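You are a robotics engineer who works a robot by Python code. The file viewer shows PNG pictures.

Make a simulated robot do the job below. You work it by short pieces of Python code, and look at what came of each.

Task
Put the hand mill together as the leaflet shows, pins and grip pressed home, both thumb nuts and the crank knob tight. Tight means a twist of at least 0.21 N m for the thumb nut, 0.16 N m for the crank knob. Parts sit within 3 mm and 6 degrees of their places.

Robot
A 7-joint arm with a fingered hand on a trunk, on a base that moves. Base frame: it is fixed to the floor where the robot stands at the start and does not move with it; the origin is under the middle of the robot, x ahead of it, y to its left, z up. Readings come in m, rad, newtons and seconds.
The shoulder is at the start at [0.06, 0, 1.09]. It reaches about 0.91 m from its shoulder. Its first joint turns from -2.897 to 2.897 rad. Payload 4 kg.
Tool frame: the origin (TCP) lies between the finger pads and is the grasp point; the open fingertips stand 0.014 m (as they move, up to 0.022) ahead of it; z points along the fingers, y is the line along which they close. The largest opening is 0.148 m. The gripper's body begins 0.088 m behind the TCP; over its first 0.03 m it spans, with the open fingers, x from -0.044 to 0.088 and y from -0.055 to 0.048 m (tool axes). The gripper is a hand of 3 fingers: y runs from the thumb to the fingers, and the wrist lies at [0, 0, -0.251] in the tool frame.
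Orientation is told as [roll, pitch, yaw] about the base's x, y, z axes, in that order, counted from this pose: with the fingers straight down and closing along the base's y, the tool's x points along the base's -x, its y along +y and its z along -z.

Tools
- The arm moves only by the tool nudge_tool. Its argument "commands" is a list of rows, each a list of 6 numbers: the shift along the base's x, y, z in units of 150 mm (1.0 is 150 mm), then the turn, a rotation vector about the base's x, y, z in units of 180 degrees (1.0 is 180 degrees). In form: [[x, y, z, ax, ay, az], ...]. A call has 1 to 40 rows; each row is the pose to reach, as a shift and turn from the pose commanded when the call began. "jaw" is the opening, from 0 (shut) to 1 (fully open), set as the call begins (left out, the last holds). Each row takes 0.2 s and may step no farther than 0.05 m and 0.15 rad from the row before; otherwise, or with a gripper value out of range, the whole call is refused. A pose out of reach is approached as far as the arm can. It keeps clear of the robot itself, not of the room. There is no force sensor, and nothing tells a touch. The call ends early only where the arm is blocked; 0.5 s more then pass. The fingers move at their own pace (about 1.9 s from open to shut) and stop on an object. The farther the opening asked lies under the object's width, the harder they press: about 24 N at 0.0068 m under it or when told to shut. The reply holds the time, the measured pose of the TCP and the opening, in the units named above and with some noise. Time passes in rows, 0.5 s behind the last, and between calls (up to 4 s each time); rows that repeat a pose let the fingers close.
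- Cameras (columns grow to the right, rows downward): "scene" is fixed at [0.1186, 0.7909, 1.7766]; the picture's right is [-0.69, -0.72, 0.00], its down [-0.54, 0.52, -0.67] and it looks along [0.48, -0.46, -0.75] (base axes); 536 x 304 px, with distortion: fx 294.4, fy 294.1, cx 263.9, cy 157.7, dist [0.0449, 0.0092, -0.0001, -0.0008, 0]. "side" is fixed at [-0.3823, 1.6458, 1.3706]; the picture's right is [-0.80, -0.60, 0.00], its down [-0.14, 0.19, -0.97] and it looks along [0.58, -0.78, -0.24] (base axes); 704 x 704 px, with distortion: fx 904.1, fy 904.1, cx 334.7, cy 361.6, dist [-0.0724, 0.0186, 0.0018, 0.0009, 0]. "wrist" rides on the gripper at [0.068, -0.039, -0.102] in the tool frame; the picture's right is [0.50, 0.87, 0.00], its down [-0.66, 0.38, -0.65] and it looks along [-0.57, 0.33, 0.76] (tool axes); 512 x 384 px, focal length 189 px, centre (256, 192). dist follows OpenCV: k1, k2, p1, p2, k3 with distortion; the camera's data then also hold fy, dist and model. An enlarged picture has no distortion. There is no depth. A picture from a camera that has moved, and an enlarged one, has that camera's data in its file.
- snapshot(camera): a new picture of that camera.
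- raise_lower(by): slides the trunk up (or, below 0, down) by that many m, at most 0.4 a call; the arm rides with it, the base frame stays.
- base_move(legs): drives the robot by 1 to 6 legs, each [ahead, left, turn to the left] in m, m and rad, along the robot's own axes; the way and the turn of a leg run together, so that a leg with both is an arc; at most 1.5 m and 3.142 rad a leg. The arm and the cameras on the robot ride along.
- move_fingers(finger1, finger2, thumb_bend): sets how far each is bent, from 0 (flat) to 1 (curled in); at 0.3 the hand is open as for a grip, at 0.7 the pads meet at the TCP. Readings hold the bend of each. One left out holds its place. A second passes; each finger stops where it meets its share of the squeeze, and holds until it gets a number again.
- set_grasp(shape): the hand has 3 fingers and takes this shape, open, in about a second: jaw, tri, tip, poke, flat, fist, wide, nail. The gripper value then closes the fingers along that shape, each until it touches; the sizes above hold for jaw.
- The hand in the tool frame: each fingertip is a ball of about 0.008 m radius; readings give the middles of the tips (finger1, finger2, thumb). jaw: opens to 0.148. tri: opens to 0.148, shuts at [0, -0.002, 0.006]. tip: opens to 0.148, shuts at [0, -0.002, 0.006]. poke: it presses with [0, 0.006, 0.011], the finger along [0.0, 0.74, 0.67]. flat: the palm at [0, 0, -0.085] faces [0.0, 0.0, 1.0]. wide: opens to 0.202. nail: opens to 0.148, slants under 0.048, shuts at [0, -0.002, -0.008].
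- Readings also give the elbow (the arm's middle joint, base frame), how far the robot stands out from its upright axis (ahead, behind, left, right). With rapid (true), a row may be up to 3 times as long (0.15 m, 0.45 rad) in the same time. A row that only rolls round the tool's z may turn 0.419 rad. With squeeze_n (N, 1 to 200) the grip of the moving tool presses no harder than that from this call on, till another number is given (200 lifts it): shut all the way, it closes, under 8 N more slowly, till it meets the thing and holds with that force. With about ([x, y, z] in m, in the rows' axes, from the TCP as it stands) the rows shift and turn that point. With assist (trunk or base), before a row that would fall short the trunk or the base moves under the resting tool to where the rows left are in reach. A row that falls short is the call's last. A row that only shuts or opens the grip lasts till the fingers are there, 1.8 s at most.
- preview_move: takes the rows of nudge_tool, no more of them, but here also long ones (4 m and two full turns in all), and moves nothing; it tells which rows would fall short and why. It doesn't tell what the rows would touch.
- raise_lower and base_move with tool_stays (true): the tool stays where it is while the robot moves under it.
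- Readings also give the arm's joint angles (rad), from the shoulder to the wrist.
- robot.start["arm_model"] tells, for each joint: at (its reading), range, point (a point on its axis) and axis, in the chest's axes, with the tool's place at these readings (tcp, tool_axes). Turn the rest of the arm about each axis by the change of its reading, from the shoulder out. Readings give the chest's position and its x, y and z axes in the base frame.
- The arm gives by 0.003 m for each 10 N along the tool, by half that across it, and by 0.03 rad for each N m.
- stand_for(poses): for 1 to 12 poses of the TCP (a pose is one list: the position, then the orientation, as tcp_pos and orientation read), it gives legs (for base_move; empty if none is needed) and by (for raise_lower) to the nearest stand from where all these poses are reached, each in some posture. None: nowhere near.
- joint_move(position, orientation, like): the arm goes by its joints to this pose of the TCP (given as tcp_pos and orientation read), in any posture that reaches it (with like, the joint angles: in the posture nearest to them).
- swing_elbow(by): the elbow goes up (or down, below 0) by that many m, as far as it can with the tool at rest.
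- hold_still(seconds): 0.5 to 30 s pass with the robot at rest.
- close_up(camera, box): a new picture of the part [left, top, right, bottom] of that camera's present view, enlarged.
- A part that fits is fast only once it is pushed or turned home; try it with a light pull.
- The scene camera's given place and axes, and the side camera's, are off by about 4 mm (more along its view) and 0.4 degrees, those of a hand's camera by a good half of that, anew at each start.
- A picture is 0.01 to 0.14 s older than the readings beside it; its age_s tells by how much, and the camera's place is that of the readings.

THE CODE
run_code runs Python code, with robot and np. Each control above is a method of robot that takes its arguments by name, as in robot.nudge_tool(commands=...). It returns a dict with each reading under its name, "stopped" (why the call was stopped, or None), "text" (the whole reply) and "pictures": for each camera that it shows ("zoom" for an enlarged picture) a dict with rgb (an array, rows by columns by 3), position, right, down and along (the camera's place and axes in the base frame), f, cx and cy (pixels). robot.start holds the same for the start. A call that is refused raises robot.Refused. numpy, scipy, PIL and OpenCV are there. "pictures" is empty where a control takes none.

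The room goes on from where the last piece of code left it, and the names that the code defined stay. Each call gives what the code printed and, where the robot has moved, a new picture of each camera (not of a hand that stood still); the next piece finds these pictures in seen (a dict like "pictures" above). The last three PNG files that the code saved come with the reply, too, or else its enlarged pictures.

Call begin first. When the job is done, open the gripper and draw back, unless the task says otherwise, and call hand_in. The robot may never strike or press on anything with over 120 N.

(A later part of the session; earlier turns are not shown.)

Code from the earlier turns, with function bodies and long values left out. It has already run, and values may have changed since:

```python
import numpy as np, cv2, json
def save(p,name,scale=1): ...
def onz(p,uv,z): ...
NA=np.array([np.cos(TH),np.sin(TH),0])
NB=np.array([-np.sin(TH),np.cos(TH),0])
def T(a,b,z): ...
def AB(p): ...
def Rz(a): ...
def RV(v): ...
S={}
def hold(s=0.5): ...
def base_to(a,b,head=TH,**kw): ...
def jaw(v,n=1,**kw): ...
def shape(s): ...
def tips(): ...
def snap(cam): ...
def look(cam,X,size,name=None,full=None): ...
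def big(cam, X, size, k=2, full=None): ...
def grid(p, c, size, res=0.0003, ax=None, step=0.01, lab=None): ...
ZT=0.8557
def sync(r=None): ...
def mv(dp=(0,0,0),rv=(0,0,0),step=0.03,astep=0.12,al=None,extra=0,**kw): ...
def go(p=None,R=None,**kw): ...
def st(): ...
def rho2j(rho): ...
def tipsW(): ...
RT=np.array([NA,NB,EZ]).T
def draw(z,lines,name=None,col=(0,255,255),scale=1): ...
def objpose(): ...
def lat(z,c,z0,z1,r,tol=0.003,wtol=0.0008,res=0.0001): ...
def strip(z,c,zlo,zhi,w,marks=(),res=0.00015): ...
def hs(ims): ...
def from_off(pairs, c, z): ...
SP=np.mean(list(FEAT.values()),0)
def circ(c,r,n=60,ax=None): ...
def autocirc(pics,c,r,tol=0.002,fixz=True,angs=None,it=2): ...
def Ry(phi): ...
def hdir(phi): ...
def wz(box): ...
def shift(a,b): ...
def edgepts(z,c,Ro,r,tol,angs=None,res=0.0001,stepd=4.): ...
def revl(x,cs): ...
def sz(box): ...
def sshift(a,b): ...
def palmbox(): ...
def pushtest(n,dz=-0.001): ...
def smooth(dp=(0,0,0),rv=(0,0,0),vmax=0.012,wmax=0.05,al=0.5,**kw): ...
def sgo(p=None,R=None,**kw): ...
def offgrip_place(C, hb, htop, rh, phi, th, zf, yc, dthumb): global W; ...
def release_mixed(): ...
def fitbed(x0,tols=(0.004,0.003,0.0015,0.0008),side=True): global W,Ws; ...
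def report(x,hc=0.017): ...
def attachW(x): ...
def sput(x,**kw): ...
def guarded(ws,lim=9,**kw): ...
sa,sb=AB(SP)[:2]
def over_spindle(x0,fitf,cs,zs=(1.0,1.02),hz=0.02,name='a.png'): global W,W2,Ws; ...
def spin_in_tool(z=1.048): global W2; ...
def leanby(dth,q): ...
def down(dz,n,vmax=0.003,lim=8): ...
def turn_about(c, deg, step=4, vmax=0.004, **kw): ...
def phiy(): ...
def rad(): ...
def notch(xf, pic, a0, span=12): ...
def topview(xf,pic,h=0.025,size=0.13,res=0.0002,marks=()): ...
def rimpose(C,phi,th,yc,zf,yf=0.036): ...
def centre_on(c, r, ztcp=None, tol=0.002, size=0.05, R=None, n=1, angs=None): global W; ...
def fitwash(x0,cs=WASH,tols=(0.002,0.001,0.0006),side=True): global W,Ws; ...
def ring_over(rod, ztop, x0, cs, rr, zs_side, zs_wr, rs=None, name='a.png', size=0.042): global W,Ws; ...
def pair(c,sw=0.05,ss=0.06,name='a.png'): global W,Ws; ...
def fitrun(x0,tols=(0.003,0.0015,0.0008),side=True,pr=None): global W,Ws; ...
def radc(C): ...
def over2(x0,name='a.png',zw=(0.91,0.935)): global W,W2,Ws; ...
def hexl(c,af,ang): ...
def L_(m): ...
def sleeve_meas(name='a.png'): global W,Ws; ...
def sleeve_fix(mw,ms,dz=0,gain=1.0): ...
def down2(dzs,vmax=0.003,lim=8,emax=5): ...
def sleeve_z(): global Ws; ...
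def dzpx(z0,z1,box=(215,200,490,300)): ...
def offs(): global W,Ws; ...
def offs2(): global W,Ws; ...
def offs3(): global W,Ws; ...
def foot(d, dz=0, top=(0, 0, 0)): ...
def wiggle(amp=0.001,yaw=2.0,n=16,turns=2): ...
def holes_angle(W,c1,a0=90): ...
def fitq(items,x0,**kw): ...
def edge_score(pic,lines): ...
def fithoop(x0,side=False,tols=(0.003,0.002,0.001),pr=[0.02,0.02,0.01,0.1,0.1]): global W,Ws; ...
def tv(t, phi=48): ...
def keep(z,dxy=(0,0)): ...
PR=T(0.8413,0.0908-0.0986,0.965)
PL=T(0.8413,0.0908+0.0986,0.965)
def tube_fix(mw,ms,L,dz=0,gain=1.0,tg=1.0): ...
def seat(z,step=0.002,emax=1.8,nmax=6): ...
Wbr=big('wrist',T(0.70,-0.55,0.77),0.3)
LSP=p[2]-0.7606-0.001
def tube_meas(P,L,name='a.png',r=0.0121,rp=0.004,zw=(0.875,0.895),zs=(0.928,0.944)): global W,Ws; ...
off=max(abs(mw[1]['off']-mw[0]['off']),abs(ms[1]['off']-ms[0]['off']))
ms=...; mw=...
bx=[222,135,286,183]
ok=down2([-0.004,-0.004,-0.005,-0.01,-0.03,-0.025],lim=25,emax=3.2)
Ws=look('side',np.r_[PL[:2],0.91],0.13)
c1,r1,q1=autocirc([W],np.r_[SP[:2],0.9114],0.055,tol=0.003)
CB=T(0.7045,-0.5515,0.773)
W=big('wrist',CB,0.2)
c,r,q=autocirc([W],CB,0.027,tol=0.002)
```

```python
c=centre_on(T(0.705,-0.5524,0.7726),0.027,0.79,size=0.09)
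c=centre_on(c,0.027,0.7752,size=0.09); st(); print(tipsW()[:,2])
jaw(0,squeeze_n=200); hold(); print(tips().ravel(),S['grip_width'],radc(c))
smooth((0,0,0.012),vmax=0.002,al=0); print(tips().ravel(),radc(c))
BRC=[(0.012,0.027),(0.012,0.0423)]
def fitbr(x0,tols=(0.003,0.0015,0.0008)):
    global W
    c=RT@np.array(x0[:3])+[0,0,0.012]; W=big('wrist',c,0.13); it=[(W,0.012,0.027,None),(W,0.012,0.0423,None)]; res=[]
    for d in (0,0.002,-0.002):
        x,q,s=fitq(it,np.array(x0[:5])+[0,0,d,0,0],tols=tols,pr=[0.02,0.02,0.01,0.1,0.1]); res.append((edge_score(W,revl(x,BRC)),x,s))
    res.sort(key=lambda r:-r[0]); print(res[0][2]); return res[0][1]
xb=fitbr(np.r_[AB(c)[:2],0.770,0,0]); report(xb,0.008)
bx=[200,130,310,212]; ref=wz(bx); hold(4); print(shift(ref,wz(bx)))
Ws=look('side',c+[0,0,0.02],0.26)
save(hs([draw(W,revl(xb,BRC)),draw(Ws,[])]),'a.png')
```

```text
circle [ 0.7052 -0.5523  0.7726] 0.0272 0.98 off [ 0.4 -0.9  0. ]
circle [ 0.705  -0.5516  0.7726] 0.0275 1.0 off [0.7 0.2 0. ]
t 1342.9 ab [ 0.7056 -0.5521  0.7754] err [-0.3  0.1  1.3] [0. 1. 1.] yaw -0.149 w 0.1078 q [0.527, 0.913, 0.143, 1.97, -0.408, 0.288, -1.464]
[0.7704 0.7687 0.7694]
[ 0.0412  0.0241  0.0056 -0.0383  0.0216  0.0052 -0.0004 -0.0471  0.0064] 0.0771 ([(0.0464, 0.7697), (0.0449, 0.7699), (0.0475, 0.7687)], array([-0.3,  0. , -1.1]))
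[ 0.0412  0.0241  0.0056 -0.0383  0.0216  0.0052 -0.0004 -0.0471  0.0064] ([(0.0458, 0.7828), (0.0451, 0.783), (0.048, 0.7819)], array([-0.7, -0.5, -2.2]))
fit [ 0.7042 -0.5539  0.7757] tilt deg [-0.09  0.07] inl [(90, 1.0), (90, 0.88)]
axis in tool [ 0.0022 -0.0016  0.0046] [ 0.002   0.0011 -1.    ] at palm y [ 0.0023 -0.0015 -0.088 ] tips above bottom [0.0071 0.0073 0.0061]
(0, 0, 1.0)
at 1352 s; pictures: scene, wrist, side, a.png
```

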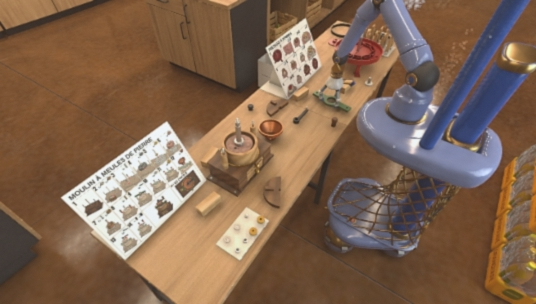

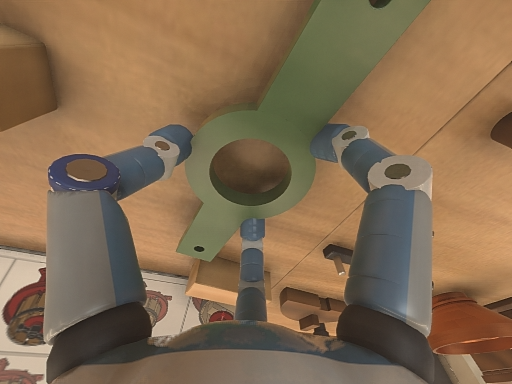

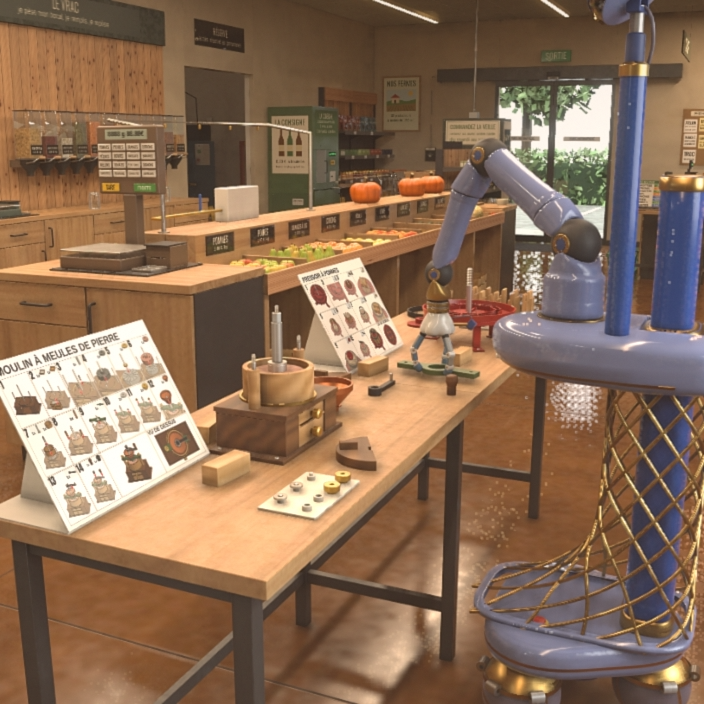

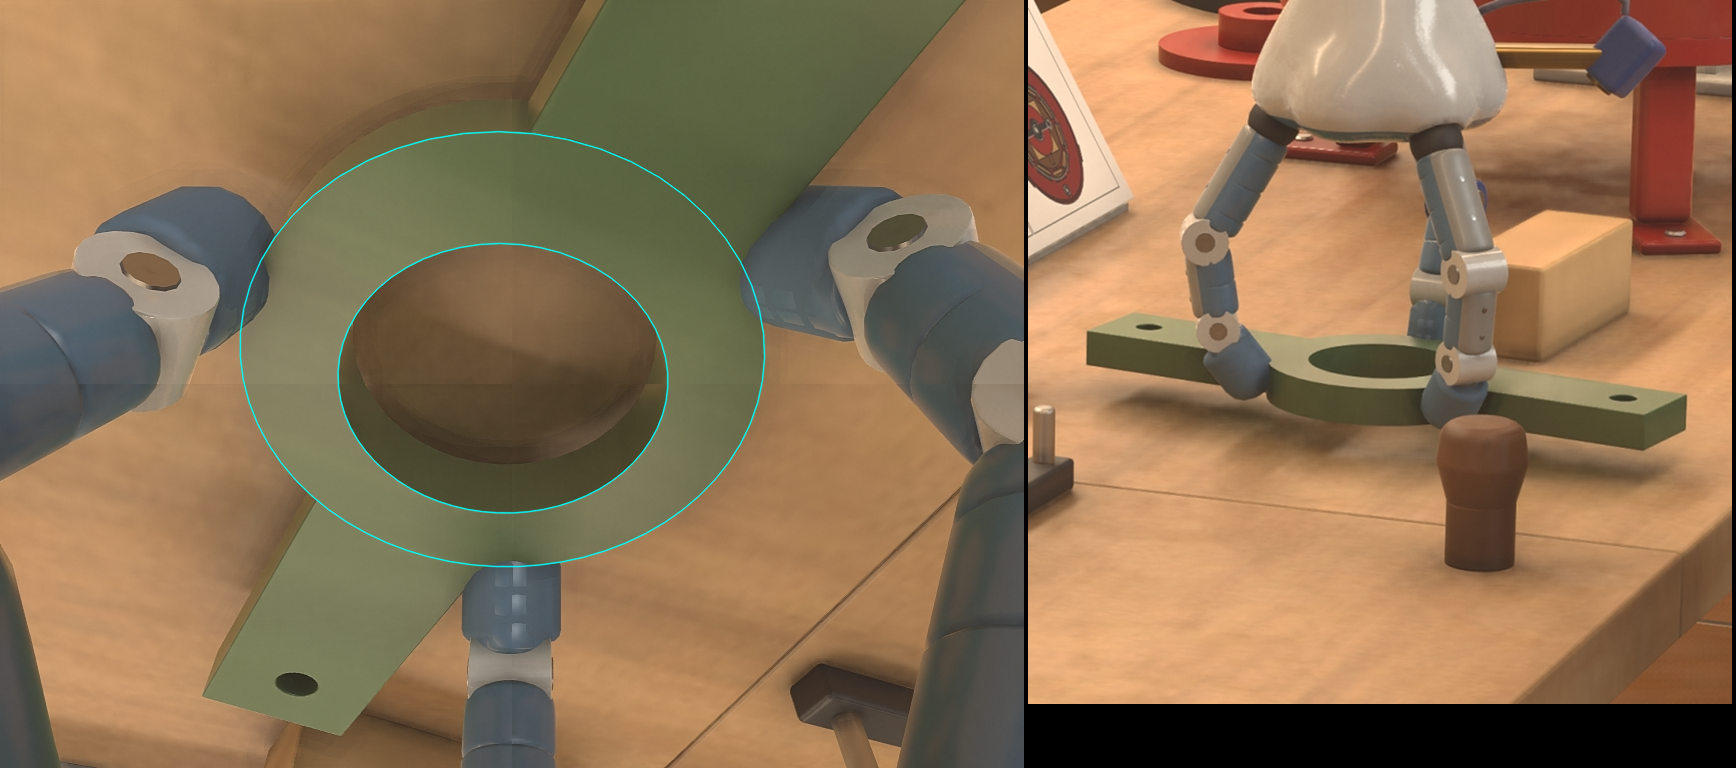

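```python
ch=RT@xb[:3]+[0,0,0.012]
h,r_,q_=autocirc([W],ch+0.0986*hdir(-8.5),0.005,tol=0.003); d=AB(h-ch); yawb=np.arctan2(d[1],d[0]); print(np.degrees(yawb),np.linalg.norm(d),r_,q_)
sync(); attachW(np.r_[xb,yawb])
sput([0.70,-0.55,0.90,0,0,yawb],vmax=0.015); sput([0.70,-0.45,1.07,0,0,np.radians(-90)],vmax=0.02,wmax=0.1); print(shift(ref,wz(bx))); st()
base_to(0.28,0.05); sync()
sput([sa,sb,1.07,0,0,np.radians(-90)],vmax=0.015); sput([sa,sb,0.995,0,0,np.radians(-90)],vmax=0.01); st()
xb=fitbr(objpose()); report(xb,0.008)
Ws=look('side',np.r_[SP[:2],0.985],0.26); save(draw(Ws,revl(xb,BRC)),'a.png')
```

```text
-9.457772770927715 0.09860737918463669 0.004987452097021772 0.978021978021978
(-72, 112, 0.78)
t 1359.6 ab [ 0.7016 -0.4519  1.082 ] err [ 0.   0.3 -0.5] [-6.  1.  1.] yaw -1.555 w 0.0771 q [0.321, 0.143, 0.176, 2.005, -0.035, 0.993, -0.141]
base [0.2801 0.0466 1.1497] [0.2661, 0.1018, 0.216] [0.479, 0.33, 0.325, 0.303]
t 1370.2 ab [0.843  0.0889 1.0092] err [-0.2  0.3  1.6] [-2. -3. -5.] yaw -1.561 w 0.0771 q [0.066, 0.588, 0.204, 1.59, -0.138, 0.974, 0.178]
fit [0.8405 0.0912 0.9965] tilt deg [ 0.02 -0.29] inl [(90, 0.92), (90, 0.81)]
axis in tool [ 0.0023 -0.0025  0.0048] [-0.0003 -0.001  -1.    ] at palm y [ 0.0023 -0.0026 -0.088 ] tips above bottom [0.0081 0.0067 0.0064]
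at 1370 s; pictures: scene, wrist, side, a.png
```

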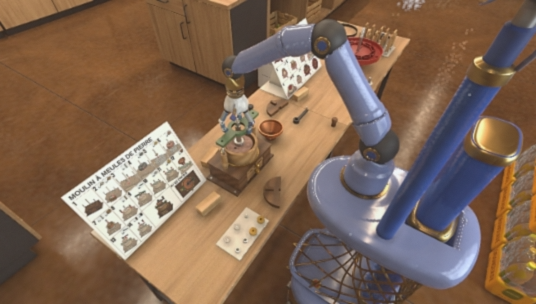

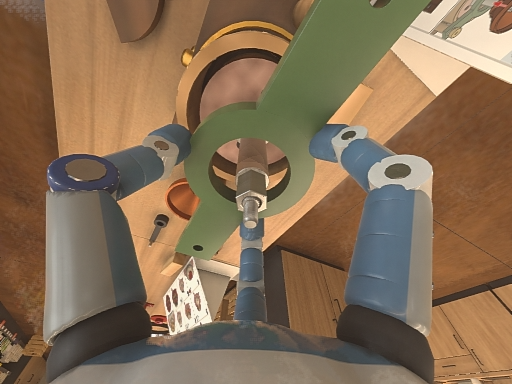

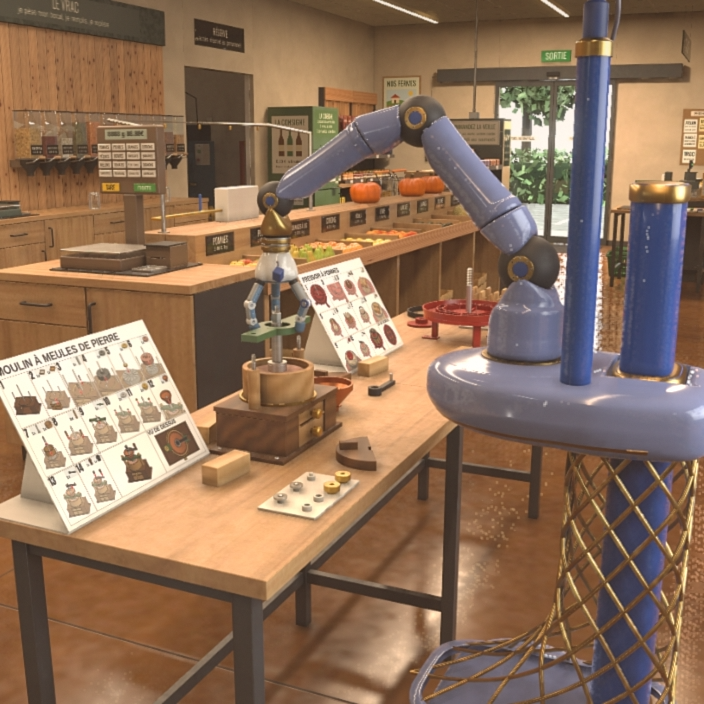

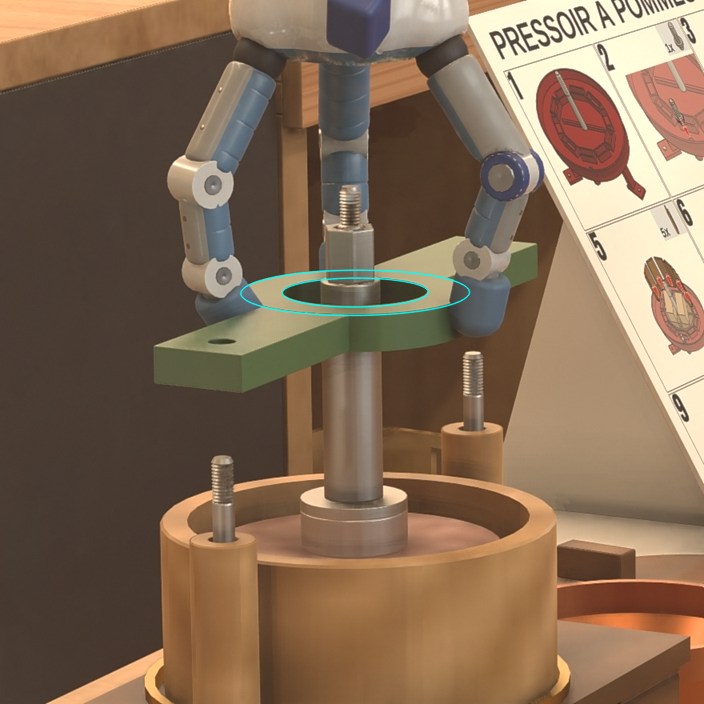

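```python
attachW(np.r_[xb,np.radians(-90)+(np.radians(phiy())-np.radians(81.5)-yawb+np.radians(90))*0]); 
def brl(x,yaw):
    Ro=RT@RV([x[3],x[4],0])@Rz(yaw); c=RT@x[:3]; P=lambda u,v,h:c+Ro@np.array([u,v,h]); L=[]
    for s in (-1,1):
        L.append(circ(P(s*0.0986,0,0.012),0.005,ax=(Ro[:,0],Ro[:,1])))
        for h in (0,0.012): L.append([P(s*0.04,-0.018,h),P(s*0.1166,-0.018,h),P(s*0.1166,0.018,h),P(s*0.04,0.018,h)])
        for v in (-0.018,0.018): L.append([P(s*0.1166,v,0),P(s*0.1166,v,0.012)])
    return L+revl(x,BRC)
def br_meas(x0):
    global Ws,W,Wn,Wf
    x=fitbr(x0); ch=RT@x[:3]+[0,0,0.012]; Wc=W
    Wf=look('wrist',ch+0.0986*hdir(-90),0.04); h,r_,q_=autocirc([Wf],ch+0.0986*hdir(-90),0.005,tol=0.003)
    Wc2=look('wrist',ch,0.12); c2,r2,q2=autocirc([Wc2],ch,0.027,tol=0.002)
    d=AB(h-c2); yaw=np.arctan2(d[1],d[0])
    tp,rt,qt=autocirc([look('wrist',np.r_[SP[:2],1.048],0.025)],np.r_[SP[:2],1.048],0.003,tol=0.002)
    print('centre',AB(c2),'yaw',np.degrees(yaw).round(2),round(np.linalg.norm(d),4),'spindle top',AB(tp),round(rt,4),round(qt,2))
    Wn=look('side',np.r_[PL[:2],0.97],0.07); Ws=look('side',np.r_[PR[:2],0.97],0.075)
    ims=[draw(z,brl(x,yaw)+[circ(np.r_[P[:2],x[2]+0.012],0.004)]) if 0 else draw(z,brl(x,yaw)) for z,P in ((Wn,PL),(Ws,PR))]
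    save(hs(ims),'a.png'); return x,yaw,c2,tp
smooth([0,0,0.970-xb[2]]+0.0008*NA,vmax=0.005,al=0)
xb,yawb,c2,tp=br_meas(xb+[0.0008,0,0.970-xb[2],0,0])
print(lat(Wn,PL,0.940,0.948,0.004)['off'],lat(Ws,PR,0.940,0.948,0.004)['off'])
```

```text
fit [0.842  0.09   0.9694] tilt deg [-0.24 -0.42] inl [(90, 0.9), (90, 0.84)]
centre [0.8419 0.0902 0.9814] yaw -90.04 0.099 spindle top [0.8419 0.0911 1.048 ] 0.0035 0.42
0.00021810286029360086 -0.0008649271718328422
at 1372 s; pictures: scene, wrist, side, a.png
```

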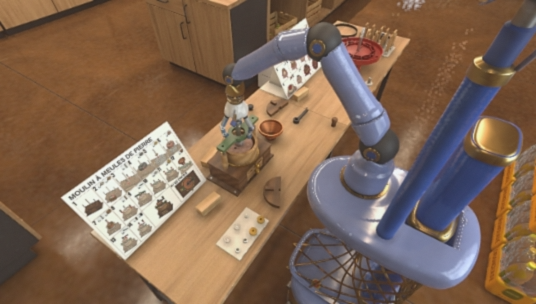

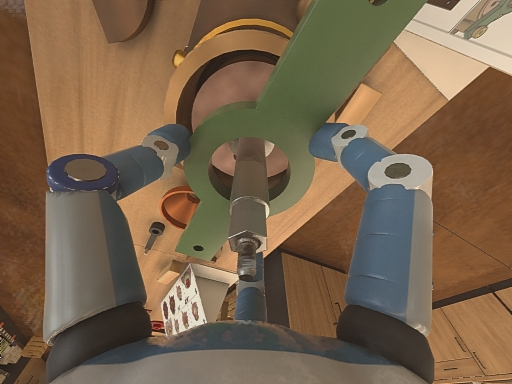

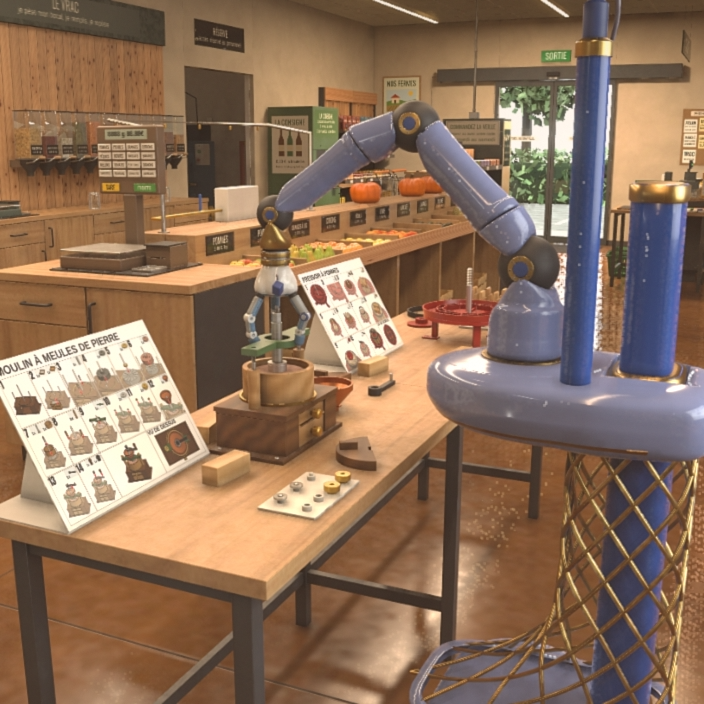

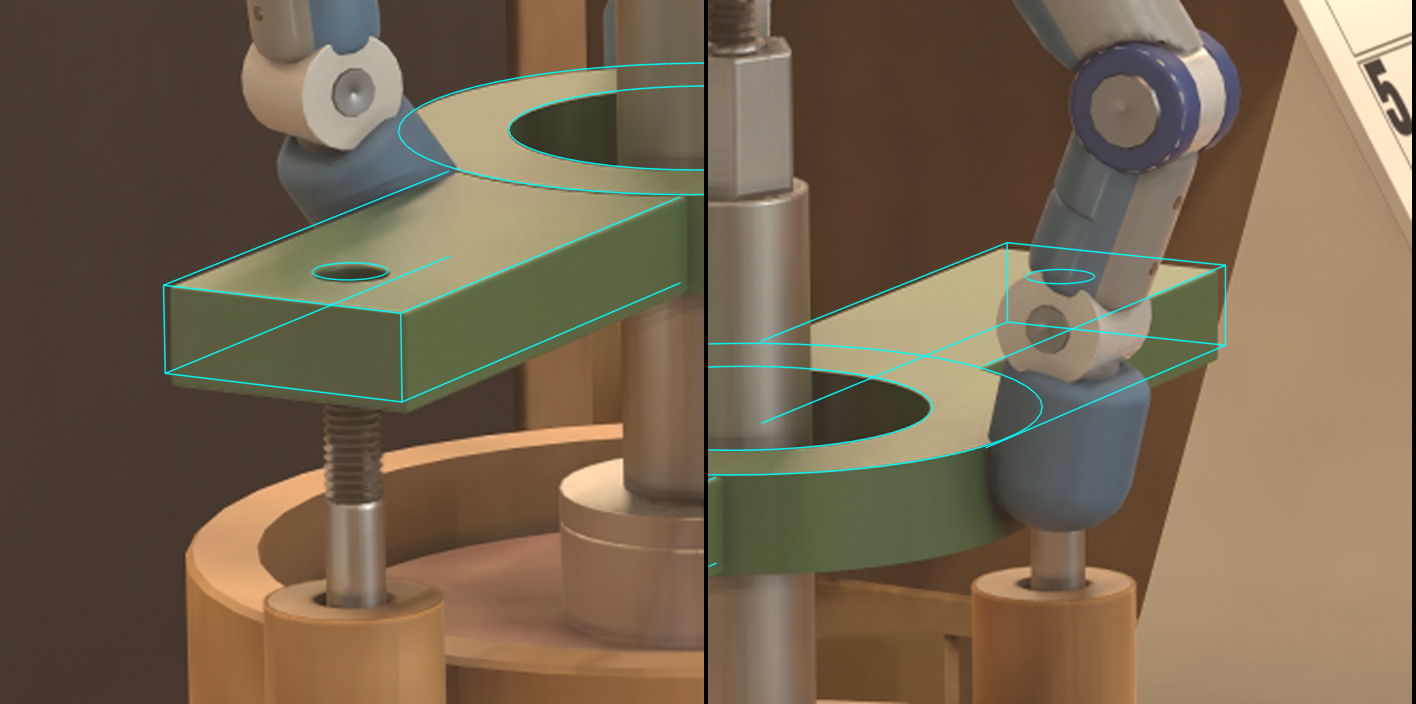

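```python
print(S['mp'][2]); smooth(0.0005*NB+0.0002*NA+[0,0,-0.001],al=0)
bx=[170,120,250,180]; ref=wz(bx)
ok=down2([-0.003,-0.003,-0.004,-0.004,-0.004],vmax=0.0015,lim=200,emax=2.5)
Wn=look('side',np.r_[SP[:2],0.99],0.27,'a.png'); print(tips().ravel())
```

```text
0.982083607015235
z 0.9768 shift (-2, -2, 0.99) err [ 0.3 -0.  -1.2] [-1. -1. -3.]
z 0.9756 shift (-3, -2, 0.98) err [ 1.2 -0.1  0.7] [-1. -1. -2.]
z 0.9706 shift (-5, -1, 0.96) err [ 0.4 -0.2 -0.4] [-2.  0. -2.]
z 0.9661 shift (-5, -1, 0.93) err [ 0.1 -0.4 -0.8] [-2. -1. -1.]
z 0.9626 shift (-8, 1, 0.82) err [ 0.6  0.3 -0.4] [-2. -1. -1.]
[ 0.0402  0.0214  0.0057 -0.0369  0.0209  0.0048  0.0006 -0.0493  0.0068]
at 1379 s; pictures: scene, wrist, side, a.png
```

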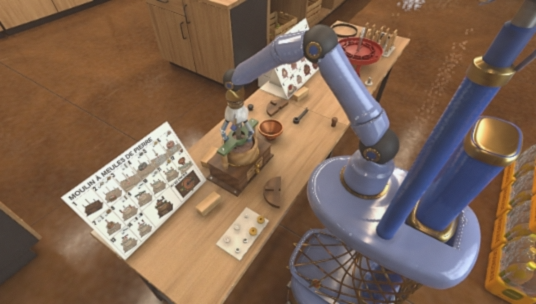

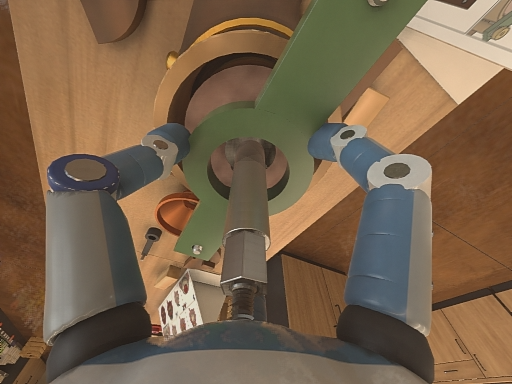

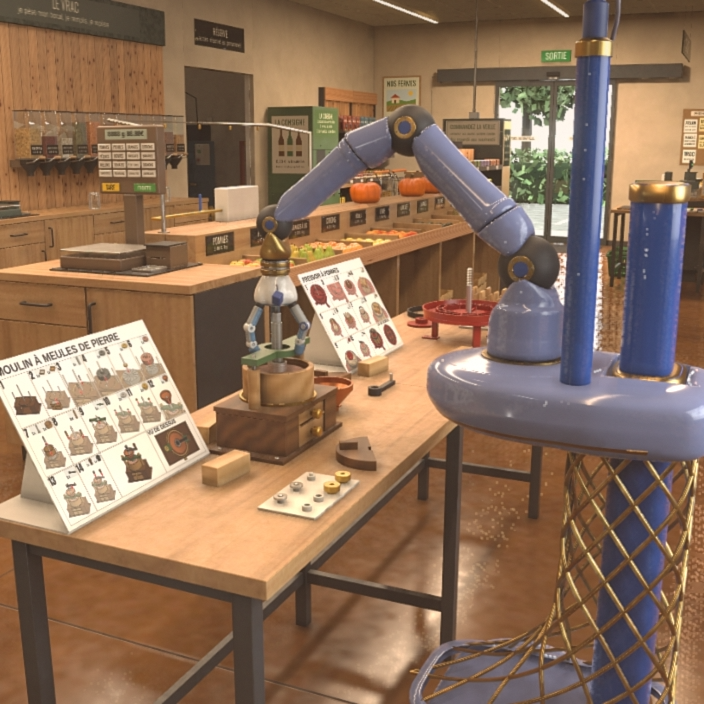

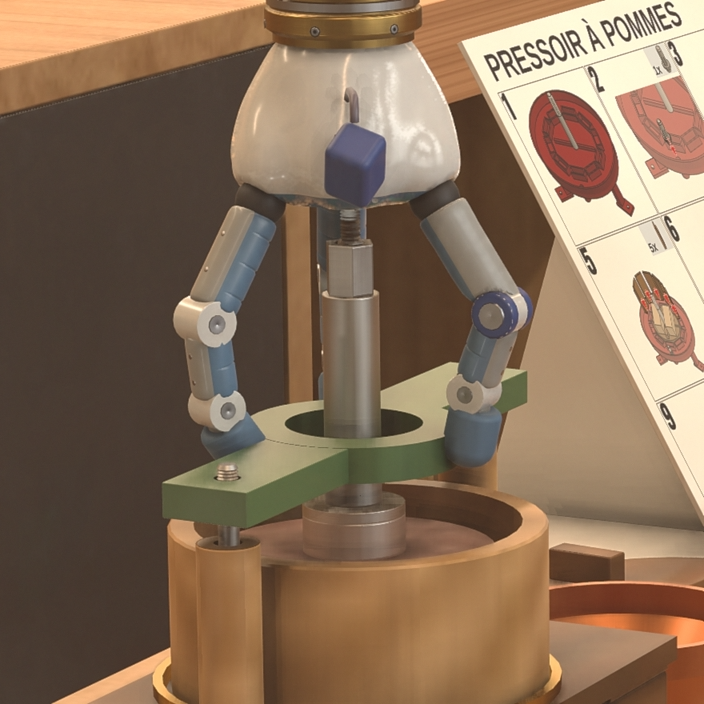

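```python
jaw(0,squeeze_n=3); hold(); print(tips().ravel(),shift(ref,wz(bx)))
jaw(rho2j(0.058),squeeze_n=200); hold(); print(tips().ravel())
smooth((0,0,0.03),vmax=0.008)
a_=strip(look('side',np.r_[PL[:2],0.95],0.07),PL,0.925,0.975,0.06,res=0.0001)
mv((0,0,0.11),step=0.025)
b_=strip(look('side',np.r_[PR[:2],0.95],0.075),PR,0.925,0.975,0.06,res=0.0001); save(hs([a_,b_]),'a.png')
```

```text
[ 0.0428  0.0244  0.0056 -0.0399  0.021   0.0061 -0.0004 -0.0497  0.0056] (-3, 11, 0.81)
[ 0.0497  0.0289  0.0055 -0.0497  0.0284  0.0059 -0.0004 -0.0579  0.0062]
at 1385 s; pictures: scene, wrist, side, a.png
```

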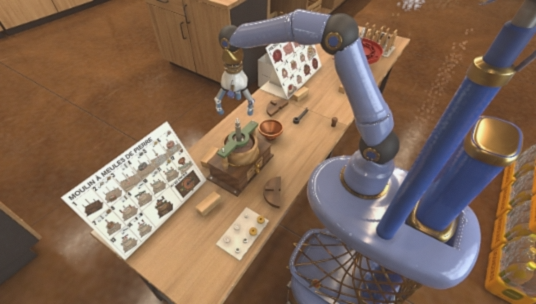

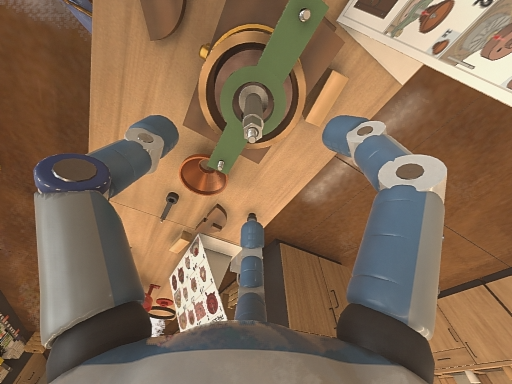

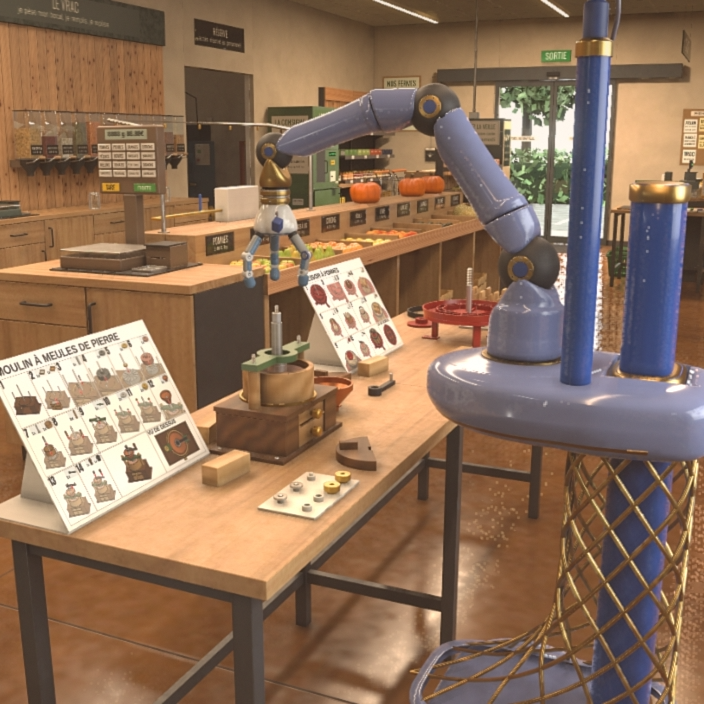

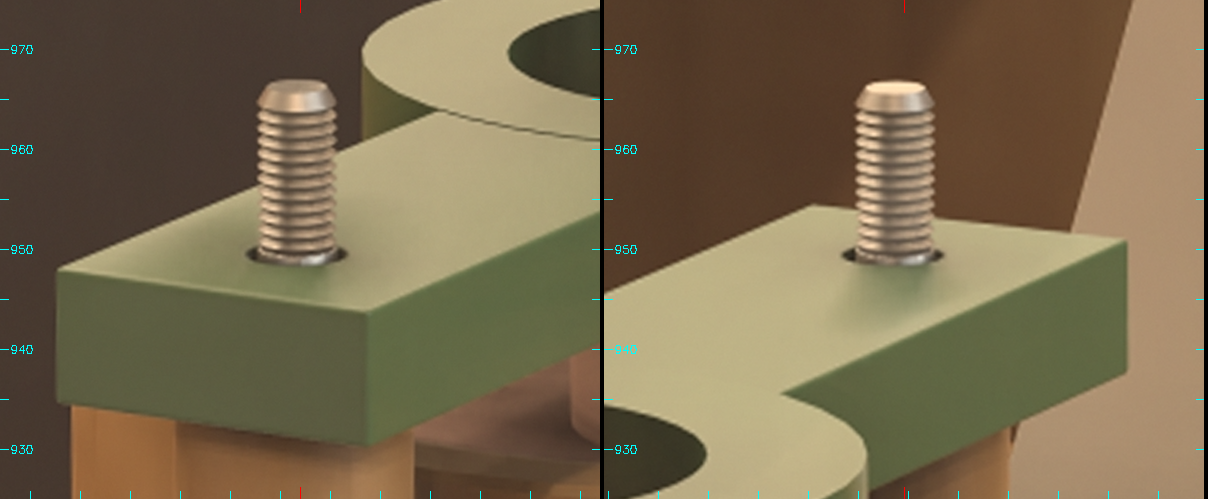

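```python
SW=[(0.004,0.012),(0.004,0.0047),(0,0.012)]
def pick_washer(a,b):
    jaw(rho2j(0.027),squeeze_n=200)
    go(T(0.72,0.27,1.10),Ry(90)); go(T(a,b,0.87),Ry(90)); go(T(a,b,0.825),Ry(90),step=0.015)
    c=centre_on(T(a,b,0.778),0.012,0.80,size=0.045); c=centre_on(c,0.012,0.7825,size=0.045,tol=0.0015)
    if abs(S['mp'][2]-0.782)>0.0008: mv((0,0,0.782-S['mp'][2]),al=0)
    W=look('wrist',c,0.05); c_,r_,q_=autocirc([W],c,0.012,tol=0.0015); print('in tool',W['mR'].T@(c_-W['mp']),r_)
    jaw(0,squeeze_n=8); hold(); print(tips().ravel(),S['grip_width'])
    smooth((0,0,0.012),vmax=0.003); smooth((0,0,0.05),vmax=0.01)
    x=fitwash(np.r_[AB(S['mp'])-[0,0,0.0075],0,0],cs=SW,side=False); W_=globals()['W']; print('held',W_['mR'].T@(RT@x[:3]-W_['mp'])); attachW(np.r_[x[:3],0,0,0])
    return x
x=pick_washer(0.670,0.346); a_=draw(W,revl(x,SW))
sgo(T(0.72,0.25,1.08),vmax=0.03); sgo(T(0.78,0.0,1.08),vmax=0.03); sput(np.r_[AB(PR)[:2],1.0,0,0,0],vmax=0.02); sput(np.r_[AB(PR)[:2],0.972,0,0,0],vmax=0.008); st()
def ring_meas(P,cs,rp=0.004,name='a.png',zs=(0.951,0.960)):
    global W,Ws
    o=objpose(); x=fitwash(o,cs=cs,side=False); c=RT@x[:3]
    Wz=W; W=look('wrist',c-[0,0,0.008],0.06); Ws=look('side',c-[0,0,0.005],0.07)
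    mw=lat(W,P,zs[0],zs[0]+0.004,rp,tol=0.003,wtol=0.0005); ms=lat(Ws,P,zs[0],zs[1],rp,tol=0.003,wtol=0.0005)
    it=[(W,h,r_,None) for h,r_ in cs[:2]]; x=fitq(it,x,tols=(0.0015,0.0008),pr=[0.02,0.02,0.003,0.1,0.1])[0]; c=RT@x[:3]
    Pm=from_off([(W,mw['off']),(Ws,ms['off'])],P,0); d=Pm-c; d[2]=0
    print('post r',round(mw['r']*1e3,2),round(ms['r']*1e3,2),'need',(AB(d)*1e3).round(2),'z',x[2].round(4))
    save(hs([draw(W,revl(x,cs)+L_(mw),scale=1.5),draw(Ws,revl(x,cs)+L_(ms))]),name); return x,d
x,d=ring_meas(PR,SW)
```

```text
circle [0.6702 0.3465 0.778 ] 0.012 0.88 off [0.5 1.9 0. ]
circle [0.6694 0.347  0.778 ] 0.012 0.86 off [ 0.  -1.1  0. ]
in tool [-0.0002 -0.      0.0035] 0.011994681680153019
[ 0.0149  0.0072  0.0051 -0.0152  0.0084  0.0058  0.0003 -0.0161  0.0059] 0.0183
fit [0.6659 0.3434 0.8423] tilt deg [-11.52   6.65] inl [(90, 0.79), (90, 0.77)]
held [ 0.0045 -0.0018  0.0013]
t 1411.4 ab [ 0.8448 -0.0066  0.9776] err [-1.  -0.7  4.3] [ 4.  1. -1.] yaw -0.001 w 0.0 q [0.408, 0.681, 0.426, 1.595, -0.325, 0.935, -1.436]
fit [ 0.8337 -0.0126  0.9851] tilt deg [-2.93 16.84] inl [(90, 0.72), (90, 0.76)]
post r 3.46 3.45 need [12.04  6.06  0.  ] z 0.9902
at 1411 s; pictures: scene, wrist, side, a.png
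```

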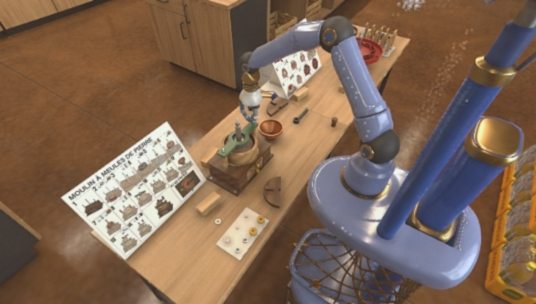

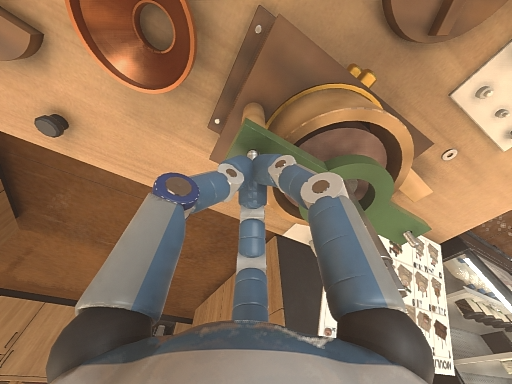

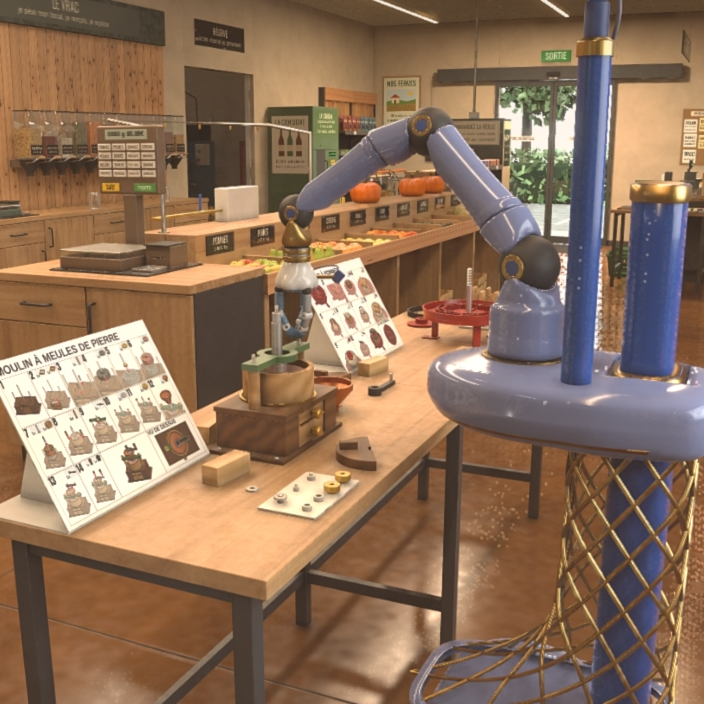

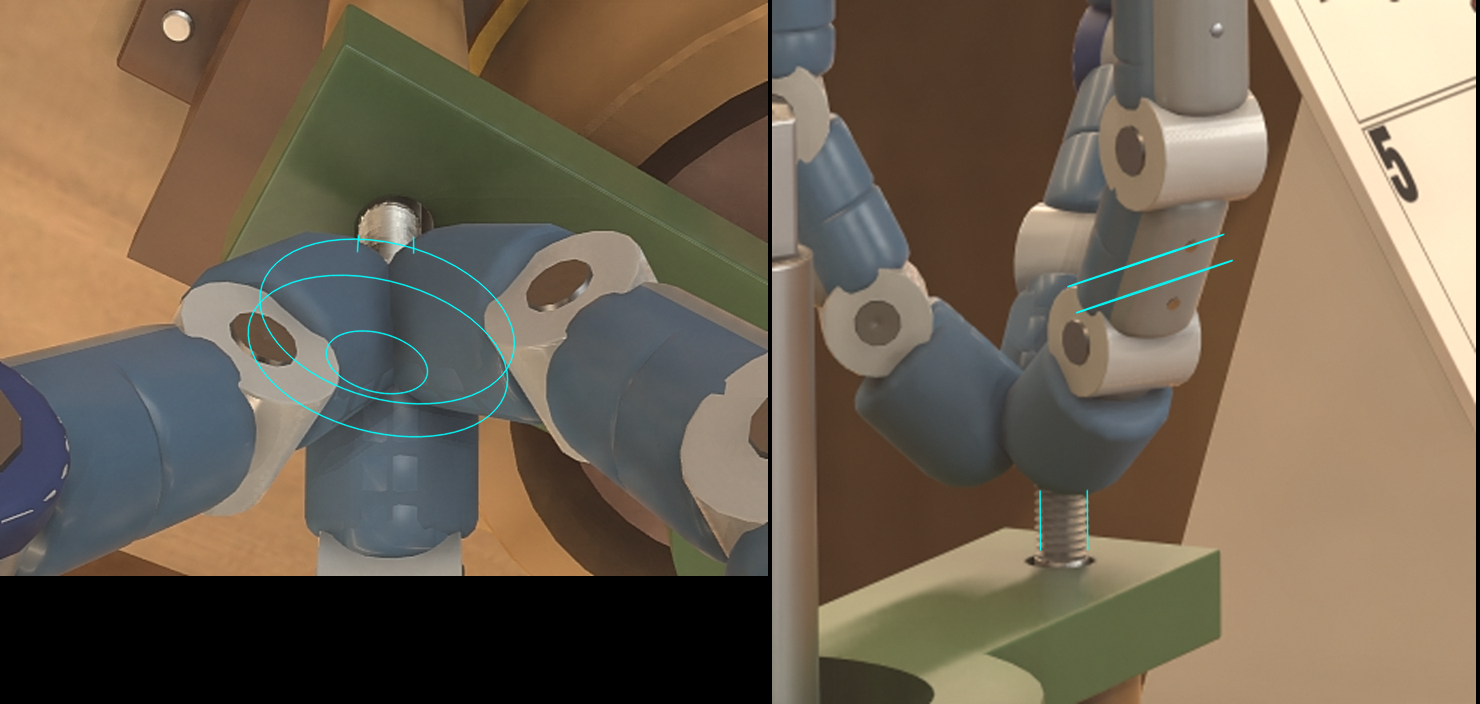

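```python
save(a_,'b.png')
smooth((0,0,0.03),vmax=0.008,al=0); sync(); go(T(0.78,0.0,1.09),Ry(90)); go(T(0.72,0.25,1.08),Ry(90))
sc=snap('side'); cw=onz(sc,(252,488),0.7646); print(AB(cw))
jaw(rho2j(0.03)); go(cw+[0,0,0.14],Ry(90)); st()
W=big('wrist',cw,0.2); save(grid(W,cw,(0.22,0.2),0.00028),'a.png')
```

```text
[0.749  0.3646 0.7646]
t 1419.7 ab [0.7499 0.365  0.9057] err [0.9 0.4 1.1] [-2.  1.  1.] yaw 0.001 w 0.0427 q [-0.339, 0.85, 0.466, 1.567, -0.471, 0.841, -0.578]
at 1420 s; pictures: scene, wrist, side, b.png, a.png
```

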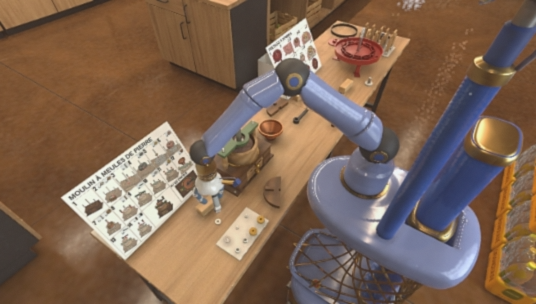

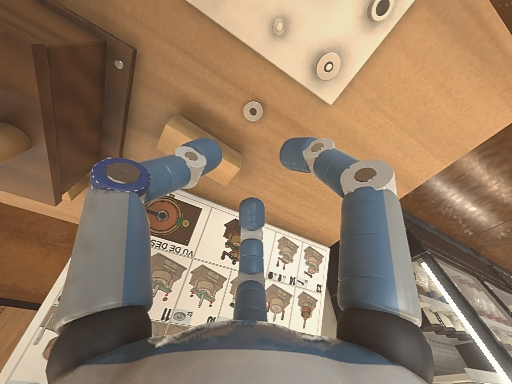

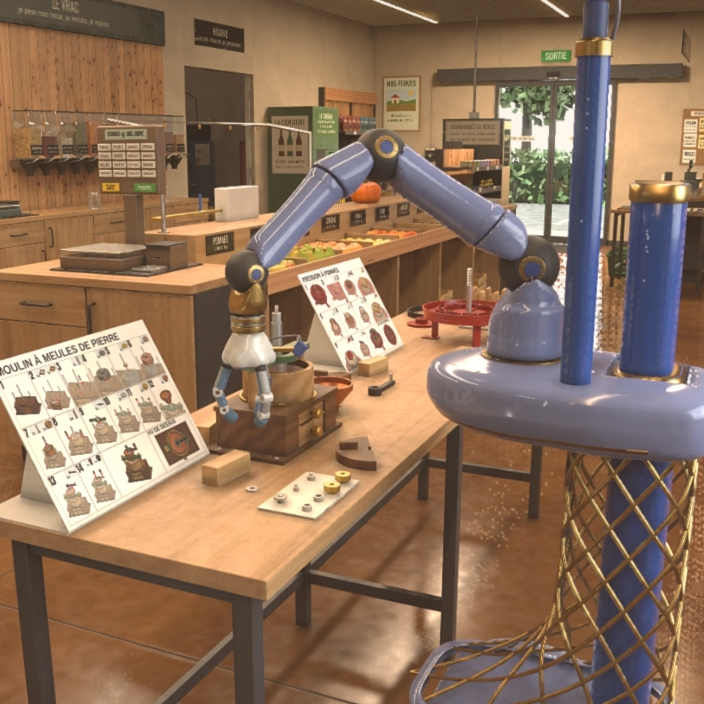

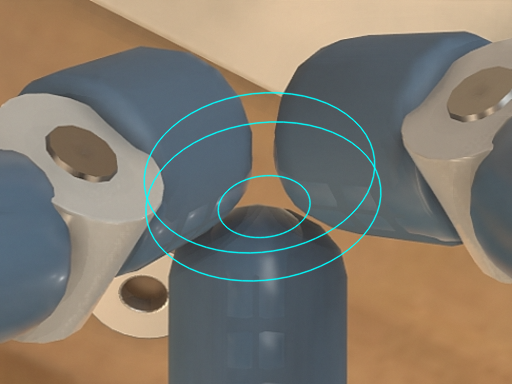

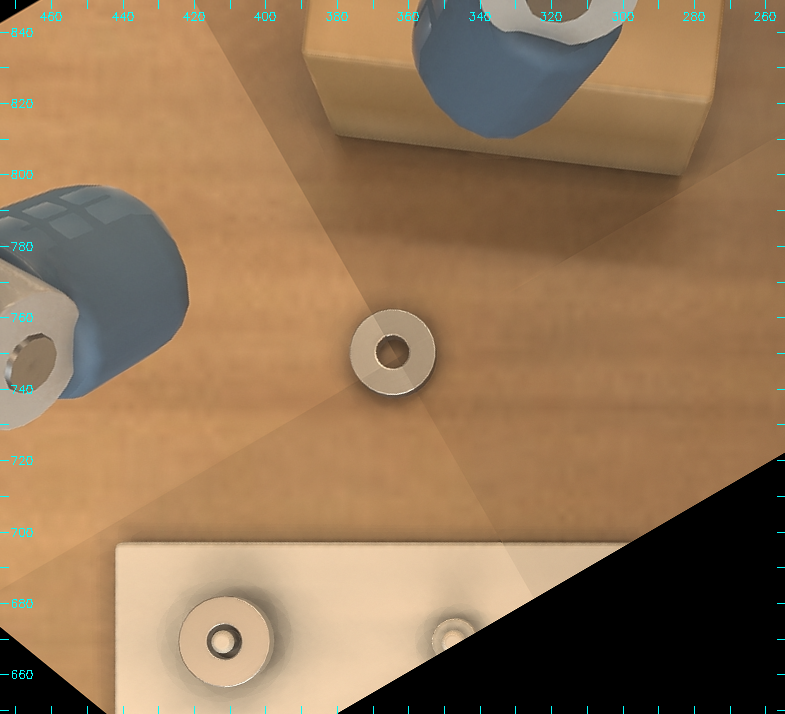

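```python
shape('nail'); jaw(0.034/0.148,squeeze_n=200); hold(); print(tips().ravel(),S['grip_width'])
cw=T(0.7502,0.3645,0.7646)
go(cw+[0,0,0.12],Ry(-10)); go(cw+[0,0,0.04],Ry(-10),step=0.015)
cw=centre_on(cw,0.012,0.775,size=0.045); st(); print(tipsW()[:,2])
W=look('wrist',cw,0.09); Ws=look('side',cw+[0,0,0.025],0.17)
save(hs([draw(W,[circ(cw,0.012)],scale=1.5),draw(Ws,[circ(t,0.008,ax=(Ws['right'],Ws['down'])) for t in tipsW()]+[circ(cw,0.012)],scale=1.3)]),'a.png')
```

```text
[ 0.0207  0.0122 -0.0073 -0.0218  0.0132 -0.0082 -0.0003 -0.0257 -0.0081] 0.0327
circle [0.7503 0.3646 0.7646] 0.0119 1.0 off [0.  0.6 0. ]
t 1430.0 ab [0.7508 0.3646 0.7749] err [ 0.6 -0.2 -0.2] [ 0. -1.  1.] yaw -1.742 w 0.0327 q [-0.627, 1.075, 0.042, 1.496, -0.075, 0.572, 0.888]
[0.7822 0.7832 0.783 ]
at 1430 s; pictures: scene, wrist, side, a.png
```

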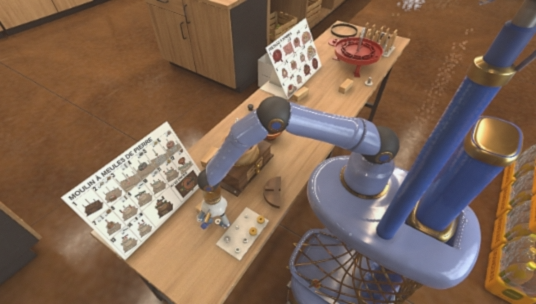

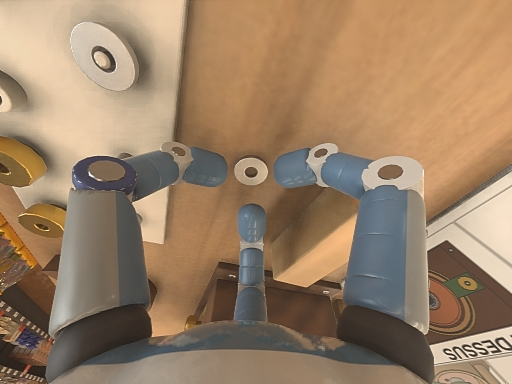

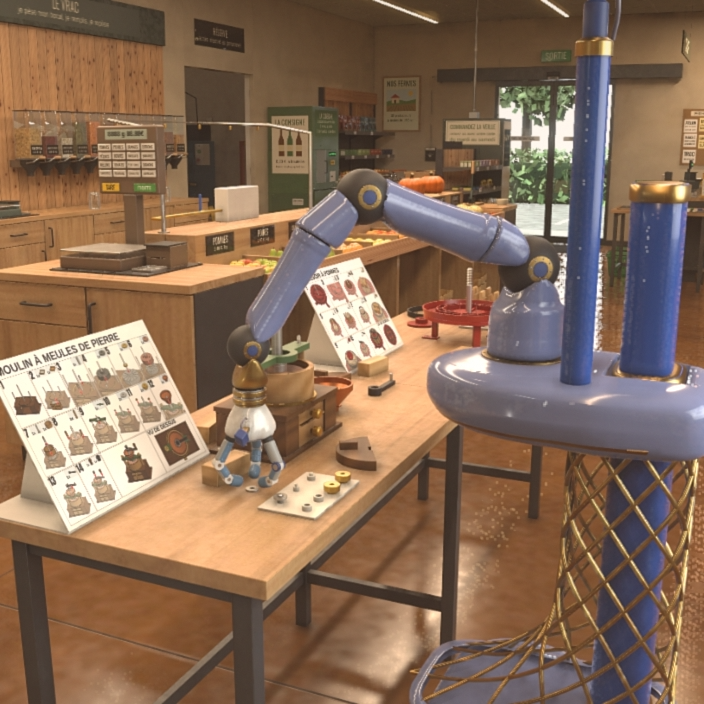

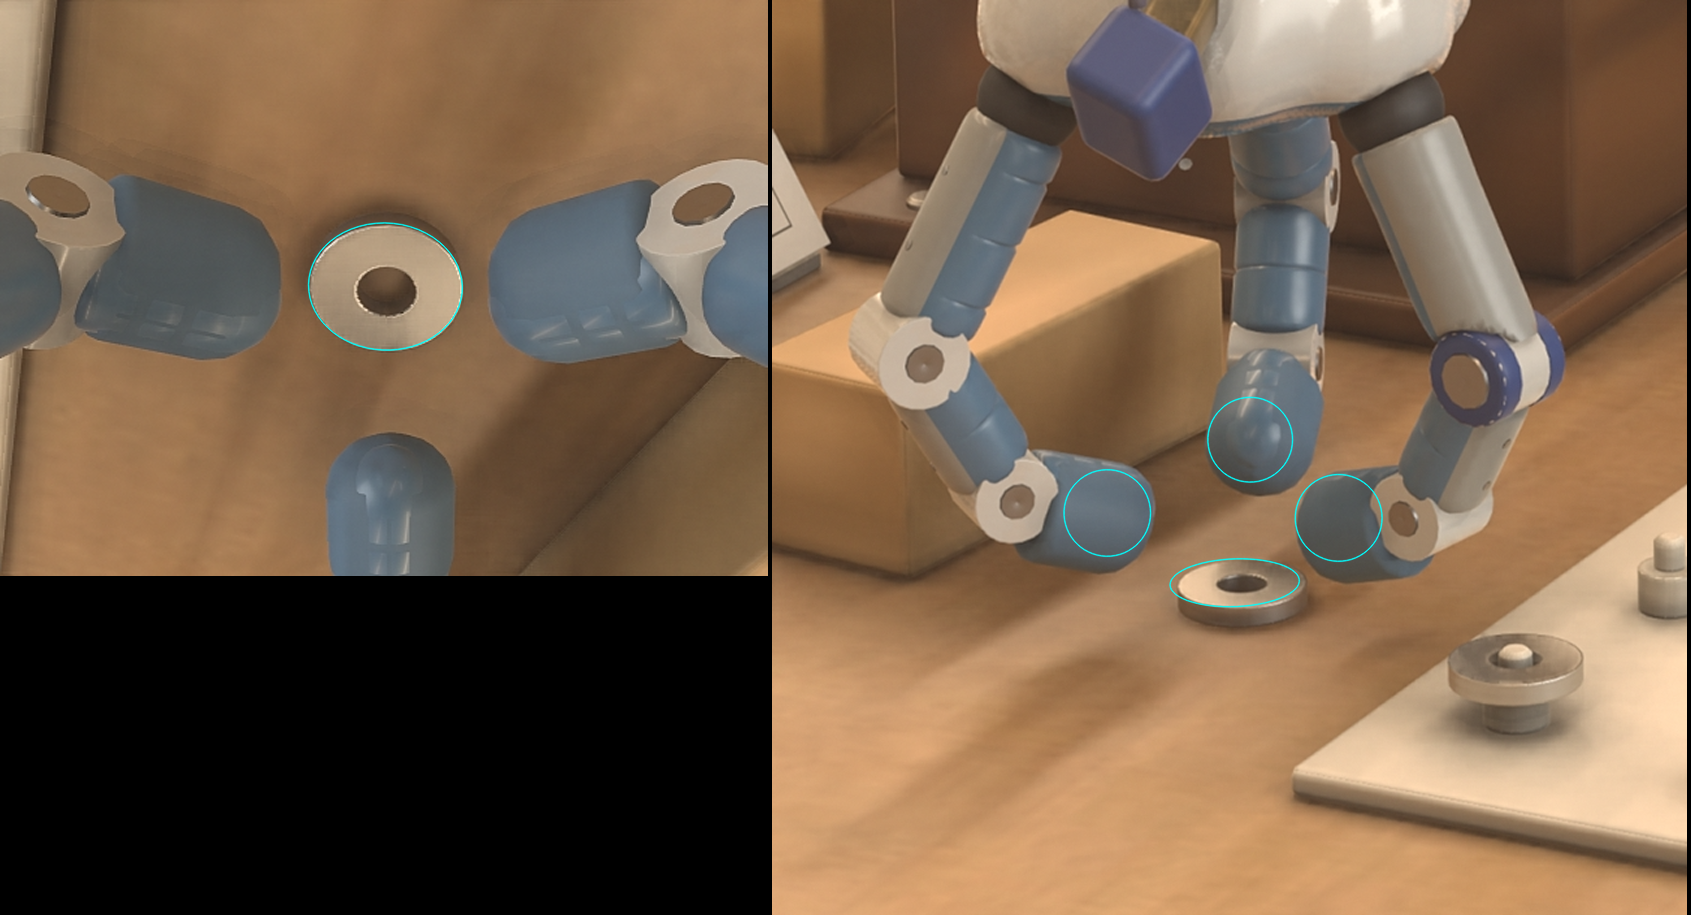

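```python
import inspect
st()
```

```text
t 1430.0 ab [0.7508 0.3646 0.7749] err [ 0.6 -0.2 -0.2] [ 0. -1.  1.] yaw -1.742 w 0.0327 q [-0.627, 1.075, 0.042, 1.496, -0.075, 0.572, 0.888]
at 1430 s; pictures: none, as the robot has not moved
```

```python
print(tips(), AB(cw))
p=snap('wrist'); save(p,'a.png')
W=look('wrist',cw,0.09,'b.png')
Ws=look('side',cw+[0,0,0.02],0.2,'c.png')
```

```text
[[ 0.0207  0.0122 -0.0073]
 [-0.0218  0.0132 -0.0082]
 [-0.0003 -0.0257 -0.0081]] [0.7503 0.3646 0.7646]
at 1430 s; pictures: a.png, b.png, c.png
```

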